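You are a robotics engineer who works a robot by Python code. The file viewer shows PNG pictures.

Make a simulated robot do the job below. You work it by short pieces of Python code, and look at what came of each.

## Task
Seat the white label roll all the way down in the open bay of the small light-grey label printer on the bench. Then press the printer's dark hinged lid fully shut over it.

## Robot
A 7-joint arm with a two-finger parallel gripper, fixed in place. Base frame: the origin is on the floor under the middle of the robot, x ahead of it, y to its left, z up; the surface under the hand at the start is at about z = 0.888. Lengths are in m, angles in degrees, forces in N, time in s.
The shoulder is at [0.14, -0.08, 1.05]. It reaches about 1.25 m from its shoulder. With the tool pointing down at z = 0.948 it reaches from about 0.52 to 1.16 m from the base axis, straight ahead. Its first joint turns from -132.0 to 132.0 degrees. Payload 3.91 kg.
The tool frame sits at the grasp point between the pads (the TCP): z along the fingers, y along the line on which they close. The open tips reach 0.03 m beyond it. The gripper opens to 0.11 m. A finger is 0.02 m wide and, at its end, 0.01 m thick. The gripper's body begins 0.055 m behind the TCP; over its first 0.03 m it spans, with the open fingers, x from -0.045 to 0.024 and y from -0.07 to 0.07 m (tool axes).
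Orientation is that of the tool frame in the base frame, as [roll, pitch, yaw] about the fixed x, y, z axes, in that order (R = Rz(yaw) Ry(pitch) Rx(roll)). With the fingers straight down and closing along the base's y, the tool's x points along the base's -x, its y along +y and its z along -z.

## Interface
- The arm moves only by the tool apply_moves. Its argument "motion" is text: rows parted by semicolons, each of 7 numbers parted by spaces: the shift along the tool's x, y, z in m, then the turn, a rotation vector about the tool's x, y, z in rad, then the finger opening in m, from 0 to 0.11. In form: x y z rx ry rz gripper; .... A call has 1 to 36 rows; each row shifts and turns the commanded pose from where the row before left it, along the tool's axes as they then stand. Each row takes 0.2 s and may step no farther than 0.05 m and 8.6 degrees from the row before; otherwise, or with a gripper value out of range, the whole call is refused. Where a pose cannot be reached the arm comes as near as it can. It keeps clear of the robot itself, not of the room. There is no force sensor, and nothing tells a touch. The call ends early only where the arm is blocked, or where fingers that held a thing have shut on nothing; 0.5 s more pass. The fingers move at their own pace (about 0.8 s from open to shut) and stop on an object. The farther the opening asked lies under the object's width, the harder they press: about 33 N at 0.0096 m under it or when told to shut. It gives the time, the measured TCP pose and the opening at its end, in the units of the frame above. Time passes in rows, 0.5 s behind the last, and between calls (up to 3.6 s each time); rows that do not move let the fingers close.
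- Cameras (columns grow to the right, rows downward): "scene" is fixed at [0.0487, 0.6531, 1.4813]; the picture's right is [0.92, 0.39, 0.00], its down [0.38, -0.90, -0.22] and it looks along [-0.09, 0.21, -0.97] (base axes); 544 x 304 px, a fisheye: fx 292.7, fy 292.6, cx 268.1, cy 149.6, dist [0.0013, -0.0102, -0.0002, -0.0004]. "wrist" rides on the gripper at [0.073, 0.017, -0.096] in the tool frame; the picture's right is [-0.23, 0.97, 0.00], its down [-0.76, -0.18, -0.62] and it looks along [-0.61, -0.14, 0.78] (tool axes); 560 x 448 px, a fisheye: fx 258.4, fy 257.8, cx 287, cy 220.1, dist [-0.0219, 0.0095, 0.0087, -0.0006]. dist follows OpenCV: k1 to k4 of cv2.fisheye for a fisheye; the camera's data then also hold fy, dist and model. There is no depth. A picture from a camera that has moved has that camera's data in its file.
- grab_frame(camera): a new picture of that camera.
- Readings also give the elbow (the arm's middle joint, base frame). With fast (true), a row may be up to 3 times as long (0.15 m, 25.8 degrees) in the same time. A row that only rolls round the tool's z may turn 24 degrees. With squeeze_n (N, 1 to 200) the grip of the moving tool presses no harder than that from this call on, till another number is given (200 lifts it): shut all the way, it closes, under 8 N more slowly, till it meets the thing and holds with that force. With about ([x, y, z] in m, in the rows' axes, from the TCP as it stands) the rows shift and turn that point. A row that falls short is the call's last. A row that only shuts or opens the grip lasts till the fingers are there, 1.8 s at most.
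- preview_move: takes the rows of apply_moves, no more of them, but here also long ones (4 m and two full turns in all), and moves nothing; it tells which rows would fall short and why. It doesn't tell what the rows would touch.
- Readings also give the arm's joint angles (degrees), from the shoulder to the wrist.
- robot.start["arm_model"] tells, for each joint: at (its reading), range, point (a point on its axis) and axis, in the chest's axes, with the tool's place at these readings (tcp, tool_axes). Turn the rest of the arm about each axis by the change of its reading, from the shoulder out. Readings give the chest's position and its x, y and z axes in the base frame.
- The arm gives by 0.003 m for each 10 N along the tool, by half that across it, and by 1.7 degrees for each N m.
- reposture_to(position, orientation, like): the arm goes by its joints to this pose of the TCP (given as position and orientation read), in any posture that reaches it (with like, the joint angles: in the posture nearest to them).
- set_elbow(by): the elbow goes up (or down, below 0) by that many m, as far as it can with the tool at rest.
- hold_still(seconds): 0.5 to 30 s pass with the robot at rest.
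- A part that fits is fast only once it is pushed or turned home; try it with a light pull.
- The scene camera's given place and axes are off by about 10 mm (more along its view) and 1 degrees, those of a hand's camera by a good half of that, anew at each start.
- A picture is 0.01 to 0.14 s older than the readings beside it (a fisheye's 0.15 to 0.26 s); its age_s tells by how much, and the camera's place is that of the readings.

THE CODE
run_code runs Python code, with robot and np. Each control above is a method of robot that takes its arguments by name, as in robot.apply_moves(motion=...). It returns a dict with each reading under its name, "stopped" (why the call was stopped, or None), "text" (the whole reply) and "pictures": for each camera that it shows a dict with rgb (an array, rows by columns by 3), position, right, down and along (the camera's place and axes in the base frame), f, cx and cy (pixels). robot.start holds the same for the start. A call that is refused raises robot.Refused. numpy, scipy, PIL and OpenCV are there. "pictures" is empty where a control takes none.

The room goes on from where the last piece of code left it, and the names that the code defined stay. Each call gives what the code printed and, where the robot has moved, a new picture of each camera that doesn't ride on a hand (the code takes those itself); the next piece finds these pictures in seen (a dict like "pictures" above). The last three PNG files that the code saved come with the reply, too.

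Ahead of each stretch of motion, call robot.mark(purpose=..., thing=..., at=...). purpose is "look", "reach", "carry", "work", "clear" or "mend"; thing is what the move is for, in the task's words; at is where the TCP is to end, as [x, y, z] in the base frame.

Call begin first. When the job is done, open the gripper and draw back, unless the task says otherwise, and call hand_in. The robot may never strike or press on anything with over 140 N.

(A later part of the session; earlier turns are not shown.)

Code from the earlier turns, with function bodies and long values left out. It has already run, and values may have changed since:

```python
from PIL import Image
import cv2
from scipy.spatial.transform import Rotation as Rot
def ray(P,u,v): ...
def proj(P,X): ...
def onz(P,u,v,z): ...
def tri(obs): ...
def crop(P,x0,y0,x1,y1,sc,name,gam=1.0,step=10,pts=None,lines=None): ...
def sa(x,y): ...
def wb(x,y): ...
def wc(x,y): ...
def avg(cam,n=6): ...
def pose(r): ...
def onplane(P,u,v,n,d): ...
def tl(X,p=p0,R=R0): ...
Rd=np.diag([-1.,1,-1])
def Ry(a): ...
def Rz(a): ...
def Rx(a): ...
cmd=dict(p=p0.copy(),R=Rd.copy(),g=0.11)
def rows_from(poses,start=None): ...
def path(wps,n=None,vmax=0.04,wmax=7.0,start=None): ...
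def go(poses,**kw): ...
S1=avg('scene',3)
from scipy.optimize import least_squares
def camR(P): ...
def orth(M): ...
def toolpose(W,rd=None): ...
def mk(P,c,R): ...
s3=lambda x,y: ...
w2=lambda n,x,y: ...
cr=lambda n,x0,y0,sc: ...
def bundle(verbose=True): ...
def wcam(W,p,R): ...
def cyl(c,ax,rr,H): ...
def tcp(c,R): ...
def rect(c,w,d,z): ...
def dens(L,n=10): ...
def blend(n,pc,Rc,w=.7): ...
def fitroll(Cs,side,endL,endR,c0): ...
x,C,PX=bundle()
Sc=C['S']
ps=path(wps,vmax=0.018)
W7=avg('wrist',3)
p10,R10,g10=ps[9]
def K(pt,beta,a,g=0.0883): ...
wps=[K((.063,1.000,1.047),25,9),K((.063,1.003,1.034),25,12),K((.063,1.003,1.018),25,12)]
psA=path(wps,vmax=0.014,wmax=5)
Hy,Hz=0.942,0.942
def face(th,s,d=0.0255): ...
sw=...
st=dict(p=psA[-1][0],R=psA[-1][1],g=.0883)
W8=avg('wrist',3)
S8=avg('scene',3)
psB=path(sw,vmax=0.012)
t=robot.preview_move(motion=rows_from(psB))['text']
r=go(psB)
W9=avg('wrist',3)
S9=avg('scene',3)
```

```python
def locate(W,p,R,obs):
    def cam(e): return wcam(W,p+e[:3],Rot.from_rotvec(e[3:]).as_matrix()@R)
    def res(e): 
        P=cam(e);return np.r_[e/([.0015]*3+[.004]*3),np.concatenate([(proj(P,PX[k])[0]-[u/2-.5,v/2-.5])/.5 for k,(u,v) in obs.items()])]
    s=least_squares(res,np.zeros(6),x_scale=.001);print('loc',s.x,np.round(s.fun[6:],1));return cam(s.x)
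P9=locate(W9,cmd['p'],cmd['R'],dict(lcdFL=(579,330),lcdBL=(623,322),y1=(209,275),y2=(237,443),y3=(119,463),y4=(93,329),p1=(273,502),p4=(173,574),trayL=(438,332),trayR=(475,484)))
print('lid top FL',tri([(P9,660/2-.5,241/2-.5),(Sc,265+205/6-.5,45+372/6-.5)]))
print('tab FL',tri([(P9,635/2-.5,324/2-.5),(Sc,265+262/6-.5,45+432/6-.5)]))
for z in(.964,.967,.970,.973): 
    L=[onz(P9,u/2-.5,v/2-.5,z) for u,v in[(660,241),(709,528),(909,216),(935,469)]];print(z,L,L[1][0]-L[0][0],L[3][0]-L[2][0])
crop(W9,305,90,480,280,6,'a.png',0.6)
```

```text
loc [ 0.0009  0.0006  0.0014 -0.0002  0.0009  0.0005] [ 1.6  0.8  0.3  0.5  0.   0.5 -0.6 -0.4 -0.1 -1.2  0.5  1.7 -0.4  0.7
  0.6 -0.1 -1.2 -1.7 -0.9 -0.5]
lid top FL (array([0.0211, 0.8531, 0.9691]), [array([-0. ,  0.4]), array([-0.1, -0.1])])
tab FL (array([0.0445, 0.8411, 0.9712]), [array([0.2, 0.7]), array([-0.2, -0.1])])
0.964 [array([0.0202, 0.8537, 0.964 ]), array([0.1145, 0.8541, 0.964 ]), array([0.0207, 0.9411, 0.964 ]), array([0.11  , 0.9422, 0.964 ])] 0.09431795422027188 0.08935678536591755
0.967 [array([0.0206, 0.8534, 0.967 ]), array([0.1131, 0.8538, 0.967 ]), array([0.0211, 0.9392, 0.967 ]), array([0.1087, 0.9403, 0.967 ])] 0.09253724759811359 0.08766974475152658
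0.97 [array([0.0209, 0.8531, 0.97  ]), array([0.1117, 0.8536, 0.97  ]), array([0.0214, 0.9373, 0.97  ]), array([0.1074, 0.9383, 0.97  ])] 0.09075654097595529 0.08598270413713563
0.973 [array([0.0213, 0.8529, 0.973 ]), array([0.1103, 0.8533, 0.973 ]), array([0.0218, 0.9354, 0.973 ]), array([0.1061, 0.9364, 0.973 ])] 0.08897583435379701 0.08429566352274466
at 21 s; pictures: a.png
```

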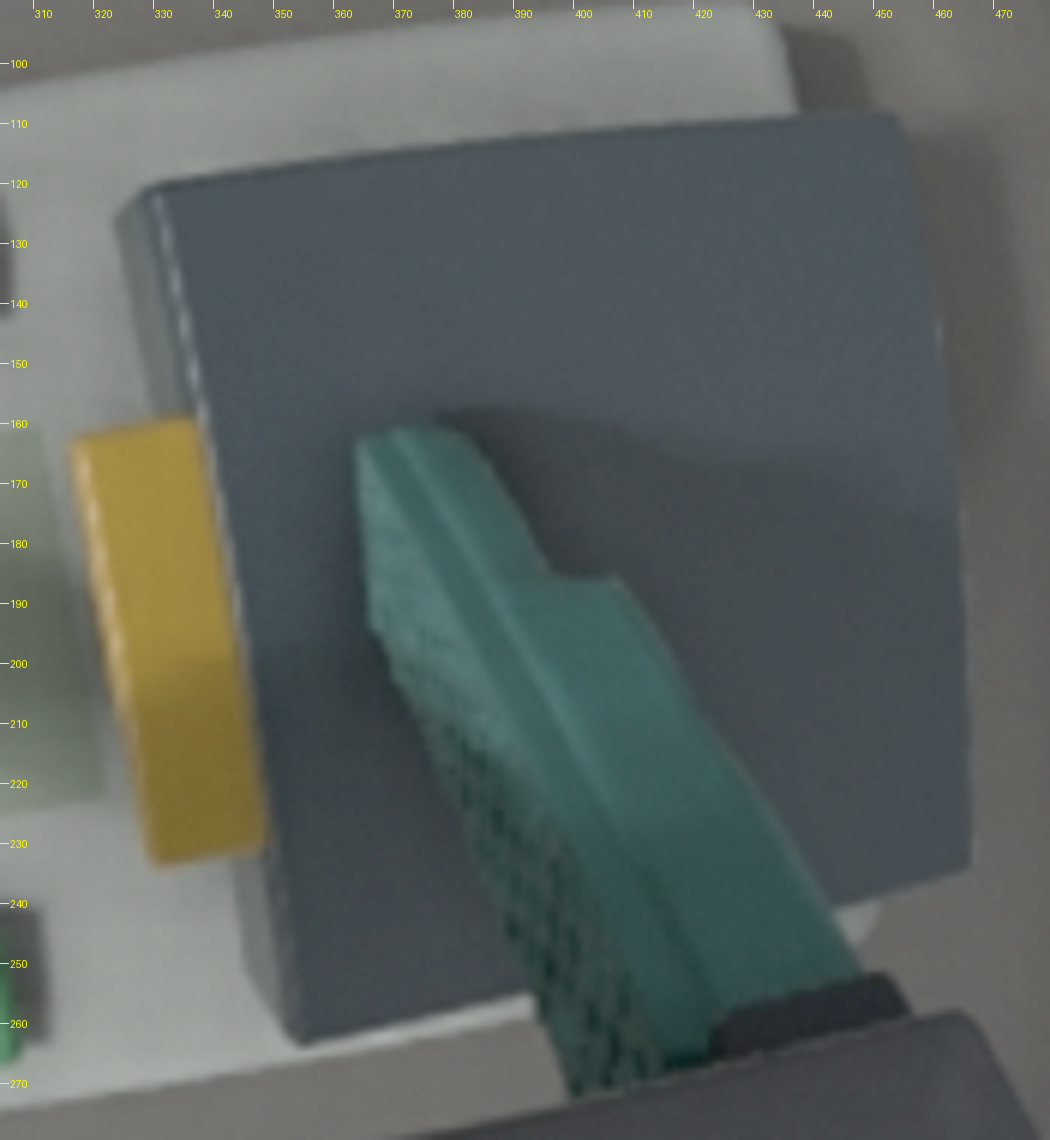

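```python
wp=K((.065,.8645,.9595),25,0)
robot.mark(purpose='work',thing="printer's dark hinged lid",at=wp[0].tolist())
r=go(path([wp],vmax=0.005))
W10=avg('wrist',3);S10=avg('scene',3)
crop(W10,0,0,560,448,2,'a.png',0.7,step=50)
crop(W10,305,90,480,280,6,'c.png',0.6)
crop(S10,265,45,405,185,6,'b.png',0.7)
```

```text
t: 22.4
position: [0.0688, 0.8214, 0.9964]
orientation: [179.3, -25.0, -179.3]
finger_gap: 0.088
joint angles: [-76.7, 50.6, 22.9, 68.7, 8.4, 62.1, 87.1]
elbow: [0.2283, 0.3557, 1.3602]
joints allow a turn about the tool's z of: [100.0, -290.0]
chest position: [0.1398, -0.0, 1.0491]
chest axes: [[1.0, 0.0, 0.0], [0.0, 1.0, 0.0003], [0.0, -0.0003, 1.0]]
stopped None err [0.0001 0.001  0.007 ] [0.6344 0.0061 0.0042]
wrist noise 1.2532586306850053
scene noise 1.1597968239421788
at 22 s; pictures: scene, a.png, c.png, b.png
```

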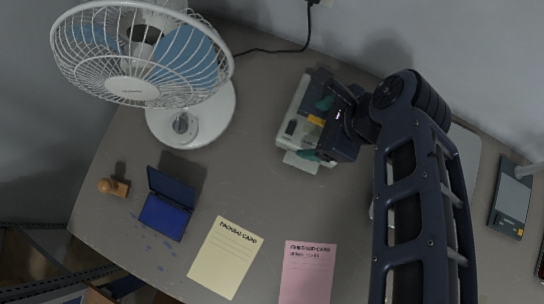

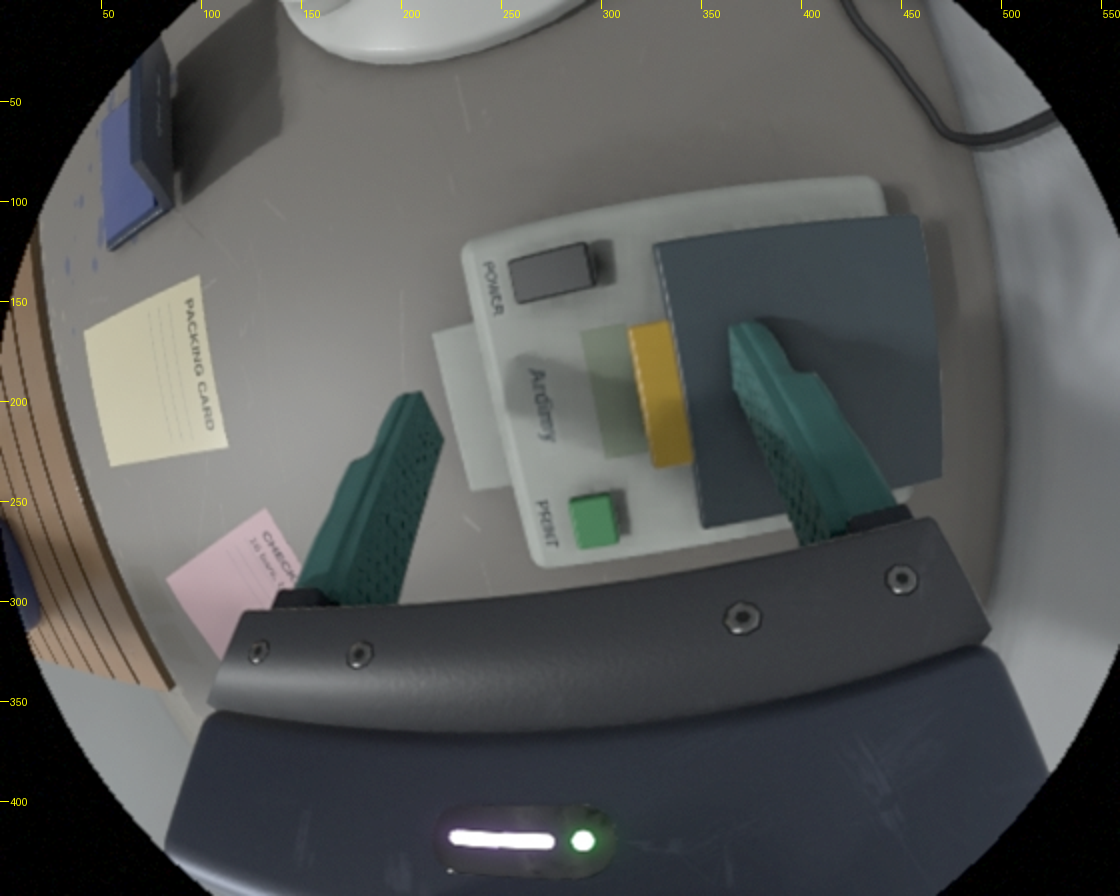

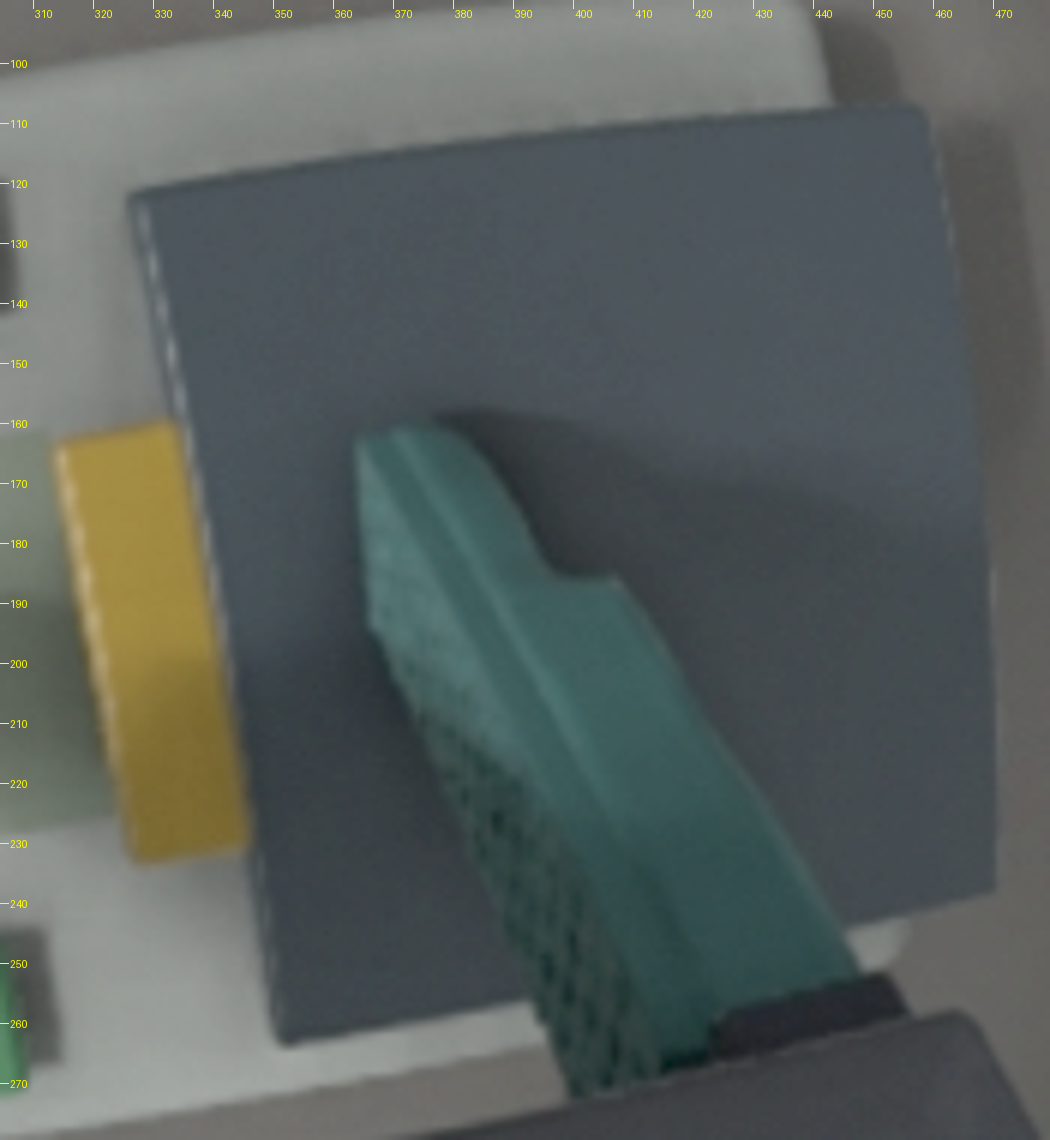

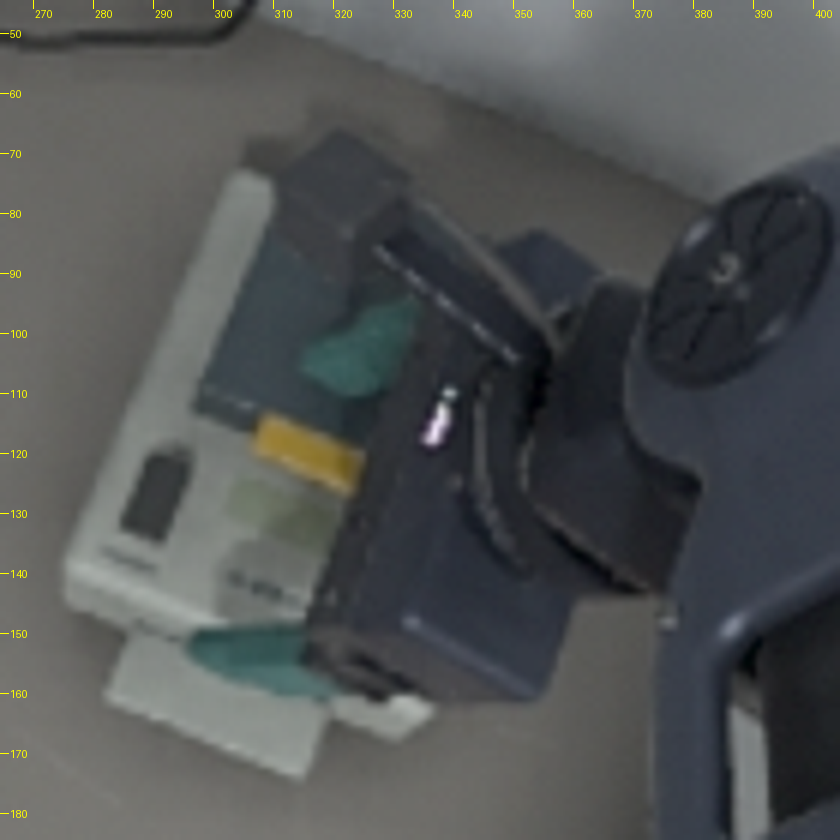

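```python
P10=locate(W10,*toolpose(W10,r),dict(lcdFL=(581,331),y1=(199,275),y2=(229,447),y3=(111,466),y4=(84,331),p1=(265,508),p4=(165,579),trayL=(432,334),trayR=(471,491)))
C10=cr('W',305,90,6)
for z in(.962,.964,.966,.968): 
    L=[onz(P10,*C10(u,v)[1:],z) for u,v in[(129,190),(280,1049),(926,102),(999,887)]];print(z,L,round(L[1][0]-L[0][0],4),round(L[3][0]-L[2][0],4))
```

```text
loc [ 0.0001 -0.0004  0.0014 -0.0057  0.0019  0.0019] [ 0.6  1.7  0.7  0.5 -1.1 -0.2 -1.  -0.5 -0.1  1.  -0.1  0.3  0.9  0.5
 -0.2 -2.2 -0.3 -0.9]
0.962 [array([0.0206, 0.8499, 0.962 ]), array([0.1116, 0.8507, 0.962 ]), array([0.0201, 0.941 , 0.962 ]), array([0.1104, 0.9417, 0.962 ])] 0.0909 0.0904
0.964 [array([0.0209, 0.8498, 0.964 ]), array([0.1106, 0.8505, 0.964 ]), array([0.0204, 0.9397, 0.964 ]), array([0.1095, 0.9404, 0.964 ])] 0.0898 0.0892
0.966 [array([0.0211, 0.8496, 0.966 ]), array([0.1097, 0.8504, 0.966 ]), array([0.0206, 0.9384, 0.966 ]), array([0.1086, 0.939 , 0.966 ])] 0.0886 0.088
0.968 [array([0.0214, 0.8494, 0.968 ]), array([0.1088, 0.8502, 0.968 ]), array([0.0209, 0.937 , 0.968 ]), array([0.1077, 0.9377, 0.968 ])] 0.0874 0.0868
at 22 s; pictures: none, as the robot has not moved
```

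```python
wp=K((.065,.8645,.9545),25,0)
robot.mark(purpose='work',thing="printer's dark hinged lid",at=wp[0].tolist())
r=go(path([wp],vmax=0.005))
W11=avg('wrist',3);S11=avg('scene',3)
crop(W11,0,0,560,448,2,'a.png',0.7,step=50)
g0=cv2.cvtColor(W10['rgb'],cv2.COLOR_RGB2GRAY);g1=cv2.cvtColor(W11['rgb'],cv2.COLOR_RGB2GRAY)
nm=dict(lidFL=(327,121),lidFR=(351,264),lidBL=(459,107),lidBR=(471,237),tabL=(314,162),tabR=(326,233),swFL=(254,130),swBL=(294,121),swFR=(259,151),grFL=(285,248),grFR=(288,274),grBR=(309,272))
a=np.float32(list(nm.values()))[:,None]
b,_,_=cv2.calcOpticalFlowPyrLK(g0,g1,a,None,winSize=(13,13),maxLevel=1)
for k,u,v in zip(nm,a[:,0],b[:,0]): print(k,v-u)
for i,j in[(0,1),(2,3),(6,10),(7,11)]: print(list(nm)[i],np.linalg.norm(b[i]-b[j])/np.linalg.norm(a[i]-a[j]))
```

```text
t: 22.9
position: [0.0694, 0.82, 0.9959]
orientation: [178.2, -24.9, -178.8]
finger_gap: 0.0879
joint angles: [-76.5, 50.4, 23.0, 69.4, 8.5, 60.8, 86.5]
elbow: [0.227, 0.3566, 1.3634]
joints allow a turn about the tool's z of: [100.0, -290.0]
chest position: [0.1398, -0.0003, 1.0491]
chest axes: [[1.0, 0.0, 0.0], [0.0, 1.0, 0.0006], [0.0, -0.0006, 1.0]]
stopped None err [ 0.0007 -0.0004  0.0115] [ 1.6332 -0.0772  0.0407]
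wrist noise 3.1923443749960754
scene noise 1.1584697839407314
lidFL [-0.3246  0.1071]
lidFR [-0.089   0.2791]
lidBL [-2.1333  0.4681]
lidBR [-1.2726 -0.4131]
tabL [-0.3577 -0.0862]
tabR [-0.8934  0.5227]
swFL [-0.8741  0.0088]
swBL [-0.6324  0.2429]
swFR [-0.8763  0.0098]
grFL [-0.5314  0.5857]
grFR [-0.358   0.6185]
grBR [-0.897   0.7763]
lidFL 1.0014398
lidBL 0.9939113
swFL 1.004815
swBL 1.0033276
at 23 s; pictures: scene, a.png
```

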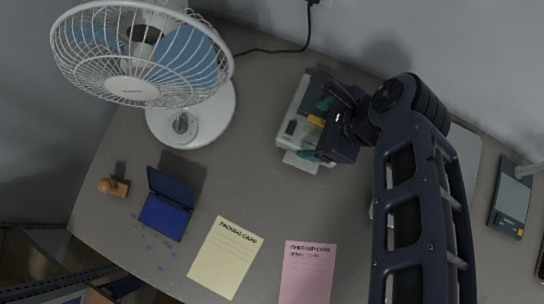

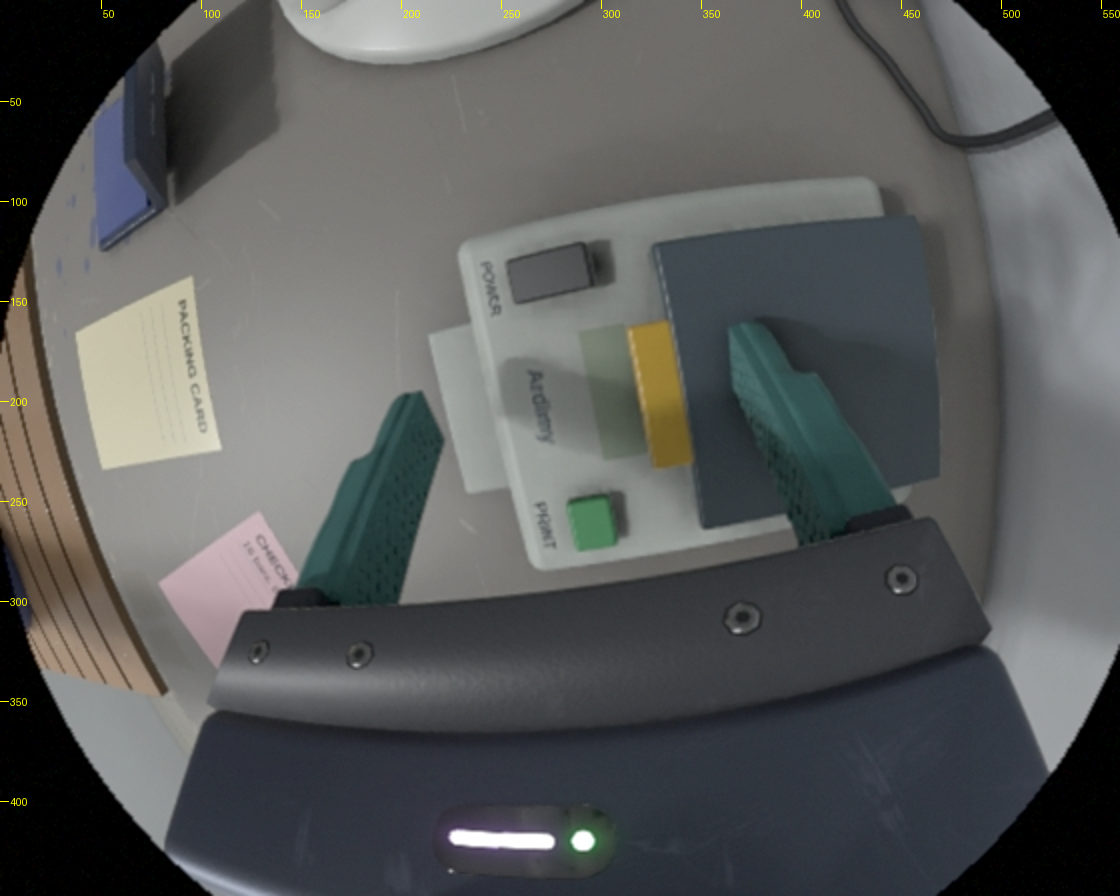

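```python
end=np.array([0.16,0.73,1.07])
ps=path([(cmd['p']+[0.006,-0.005,0.045],cmd['R'],0.0883),(end,cmd['R'],0.11)],vmax=0.028)
t=robot.preview_move(motion=rows_from(ps))['text'];print(t);assert 'every row' in t
robot.mark(purpose='clear',thing="printer's dark hinged lid",at=end.tolist())
r=go(ps)
W12=avg('wrist',4);S12=avg('scene',4)
crop(W12,300,40,520,220,5,'a.png',0.6,step=20)
ims=[Image.fromarray((255*(P['rgb']/255.)**.7).astype(np.uint8)).crop((270,60,365,180)).resize((570,720),Image.BICUBIC) for P in(S9,S11,S12)]
Image.fromarray(np.hstack([np.array(i) for i in ims])).save('b.png')
Image.fromarray(np.vstack([S1['rgb'],S12['rgb']])).resize((1088,1216),Image.BICUBIC).save('c.png')
def ych(P): 
    a=P['rgb'].astype(float);return np.clip((a[...,0]-a[...,2])/(a.sum(2)+20)*400+40,0,255).astype(np.uint8)
a=np.float32([[[308,117]],[[312,119]]])
for n,P in(('ajar',S9),('first press',S10),('now',S12)):
    b,_,_=cv2.calcOpticalFlowPyrLK(ych(S11),ych(P),a,None,winSize=(13,13),maxLevel=1);print(n,(b-a)[:,0])
```

```text
every row is in reach
t: 25.2
position: [0.1579, 0.7299, 1.0703]
orientation: [179.7, -25.0, -179.5]
finger_gap: 0.1097
joint angles: [-67.0, 38.5, 24.1, 82.4, 11.4, 63.5, 80.8]
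elbow: [0.2683, 0.2662, 1.4462]
joints allow a turn about the tool's z of: [110.0, -300.0]
chest position: [0.1398, 0.0002, 1.0491]
chest axes: [[1.0, 0.0, 0.0], [0.0, 1.0, 0.0], [0.0, 0.0, 1.0]]
stopped None err [-0.0021 -0.0001  0.0003] [ 0.2719  0.0021 -0.0268]
wrist noise 2.5675113626601984
scene noise 1.1565582390687765
ajar [[ 1.1345 -2.8662]
 [ 1.1493 -2.9029]]
first press [[-0.0042 -0.0048]
 [ 0.0052 -0.0052]]
now [[-0.0496 -0.0209]
 [-0.0361 -0.0362]]
at 25 s; pictures: scene, a.png, b.png, c.png
```

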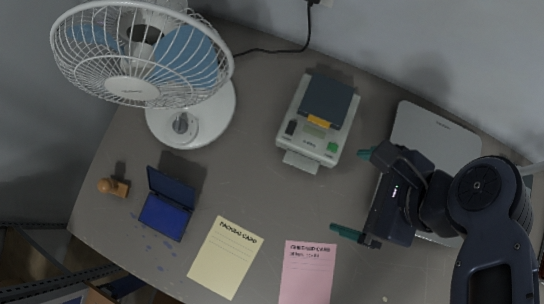

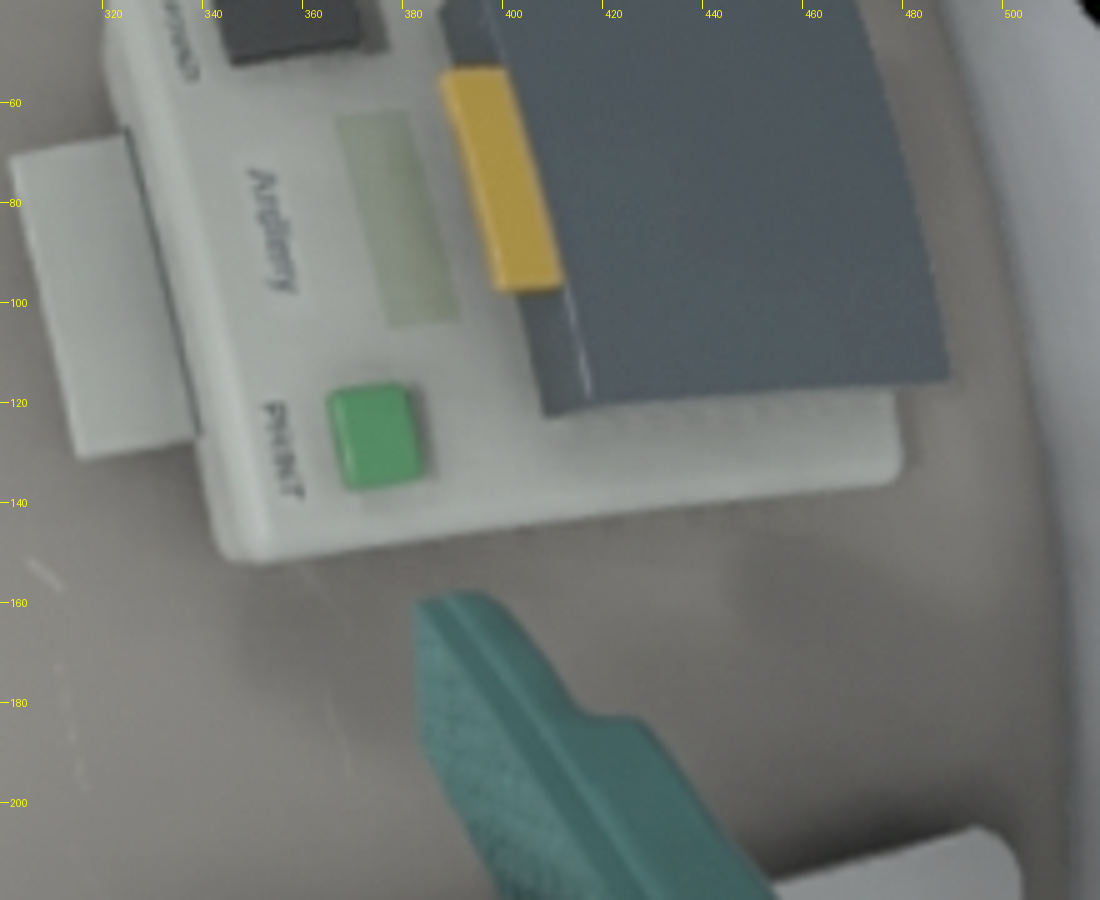

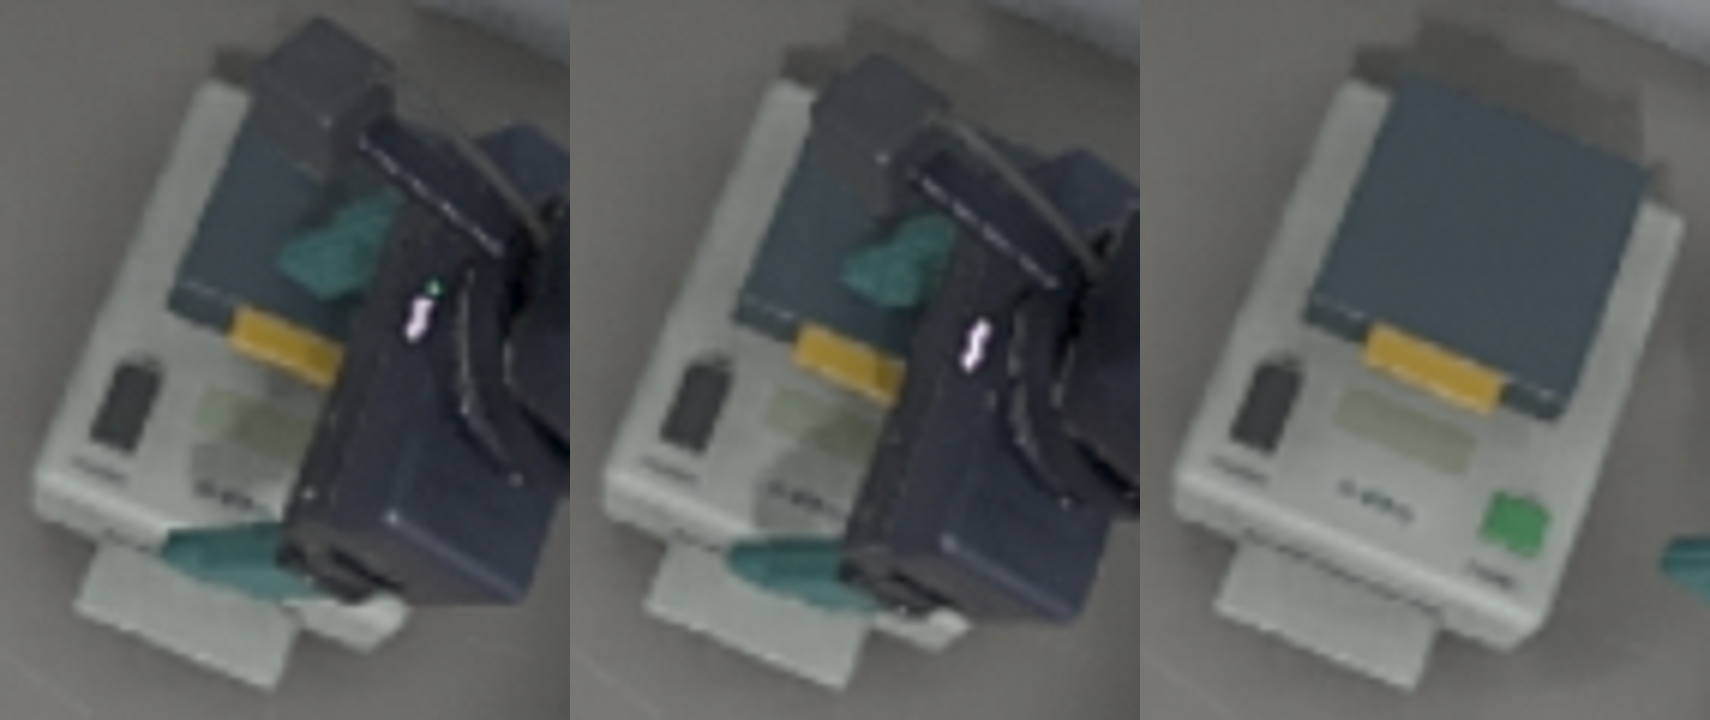

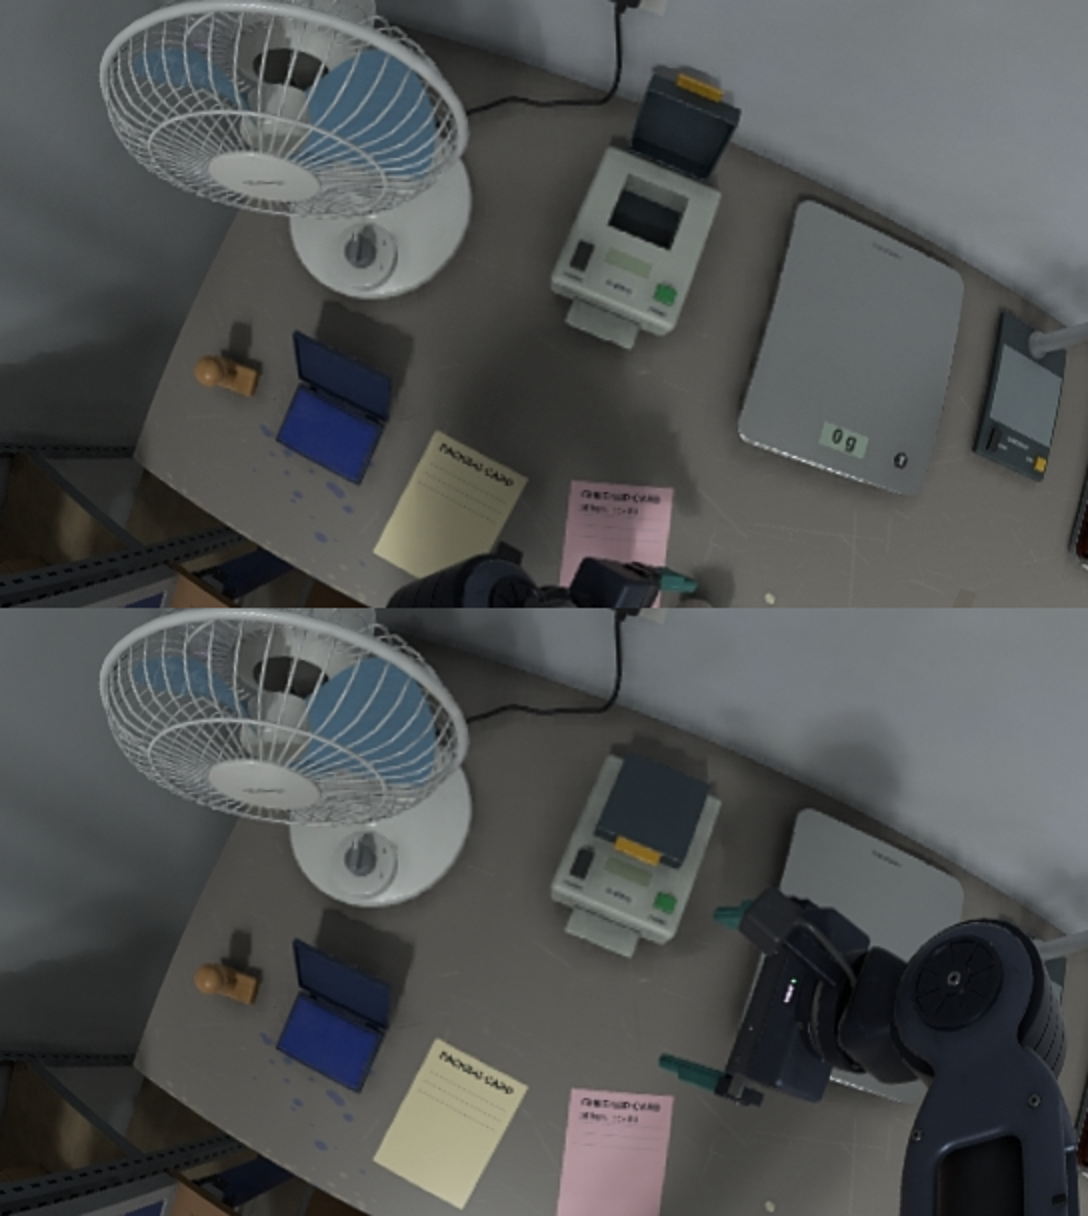

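Request:
hand_in()

```text
Handed in.
```

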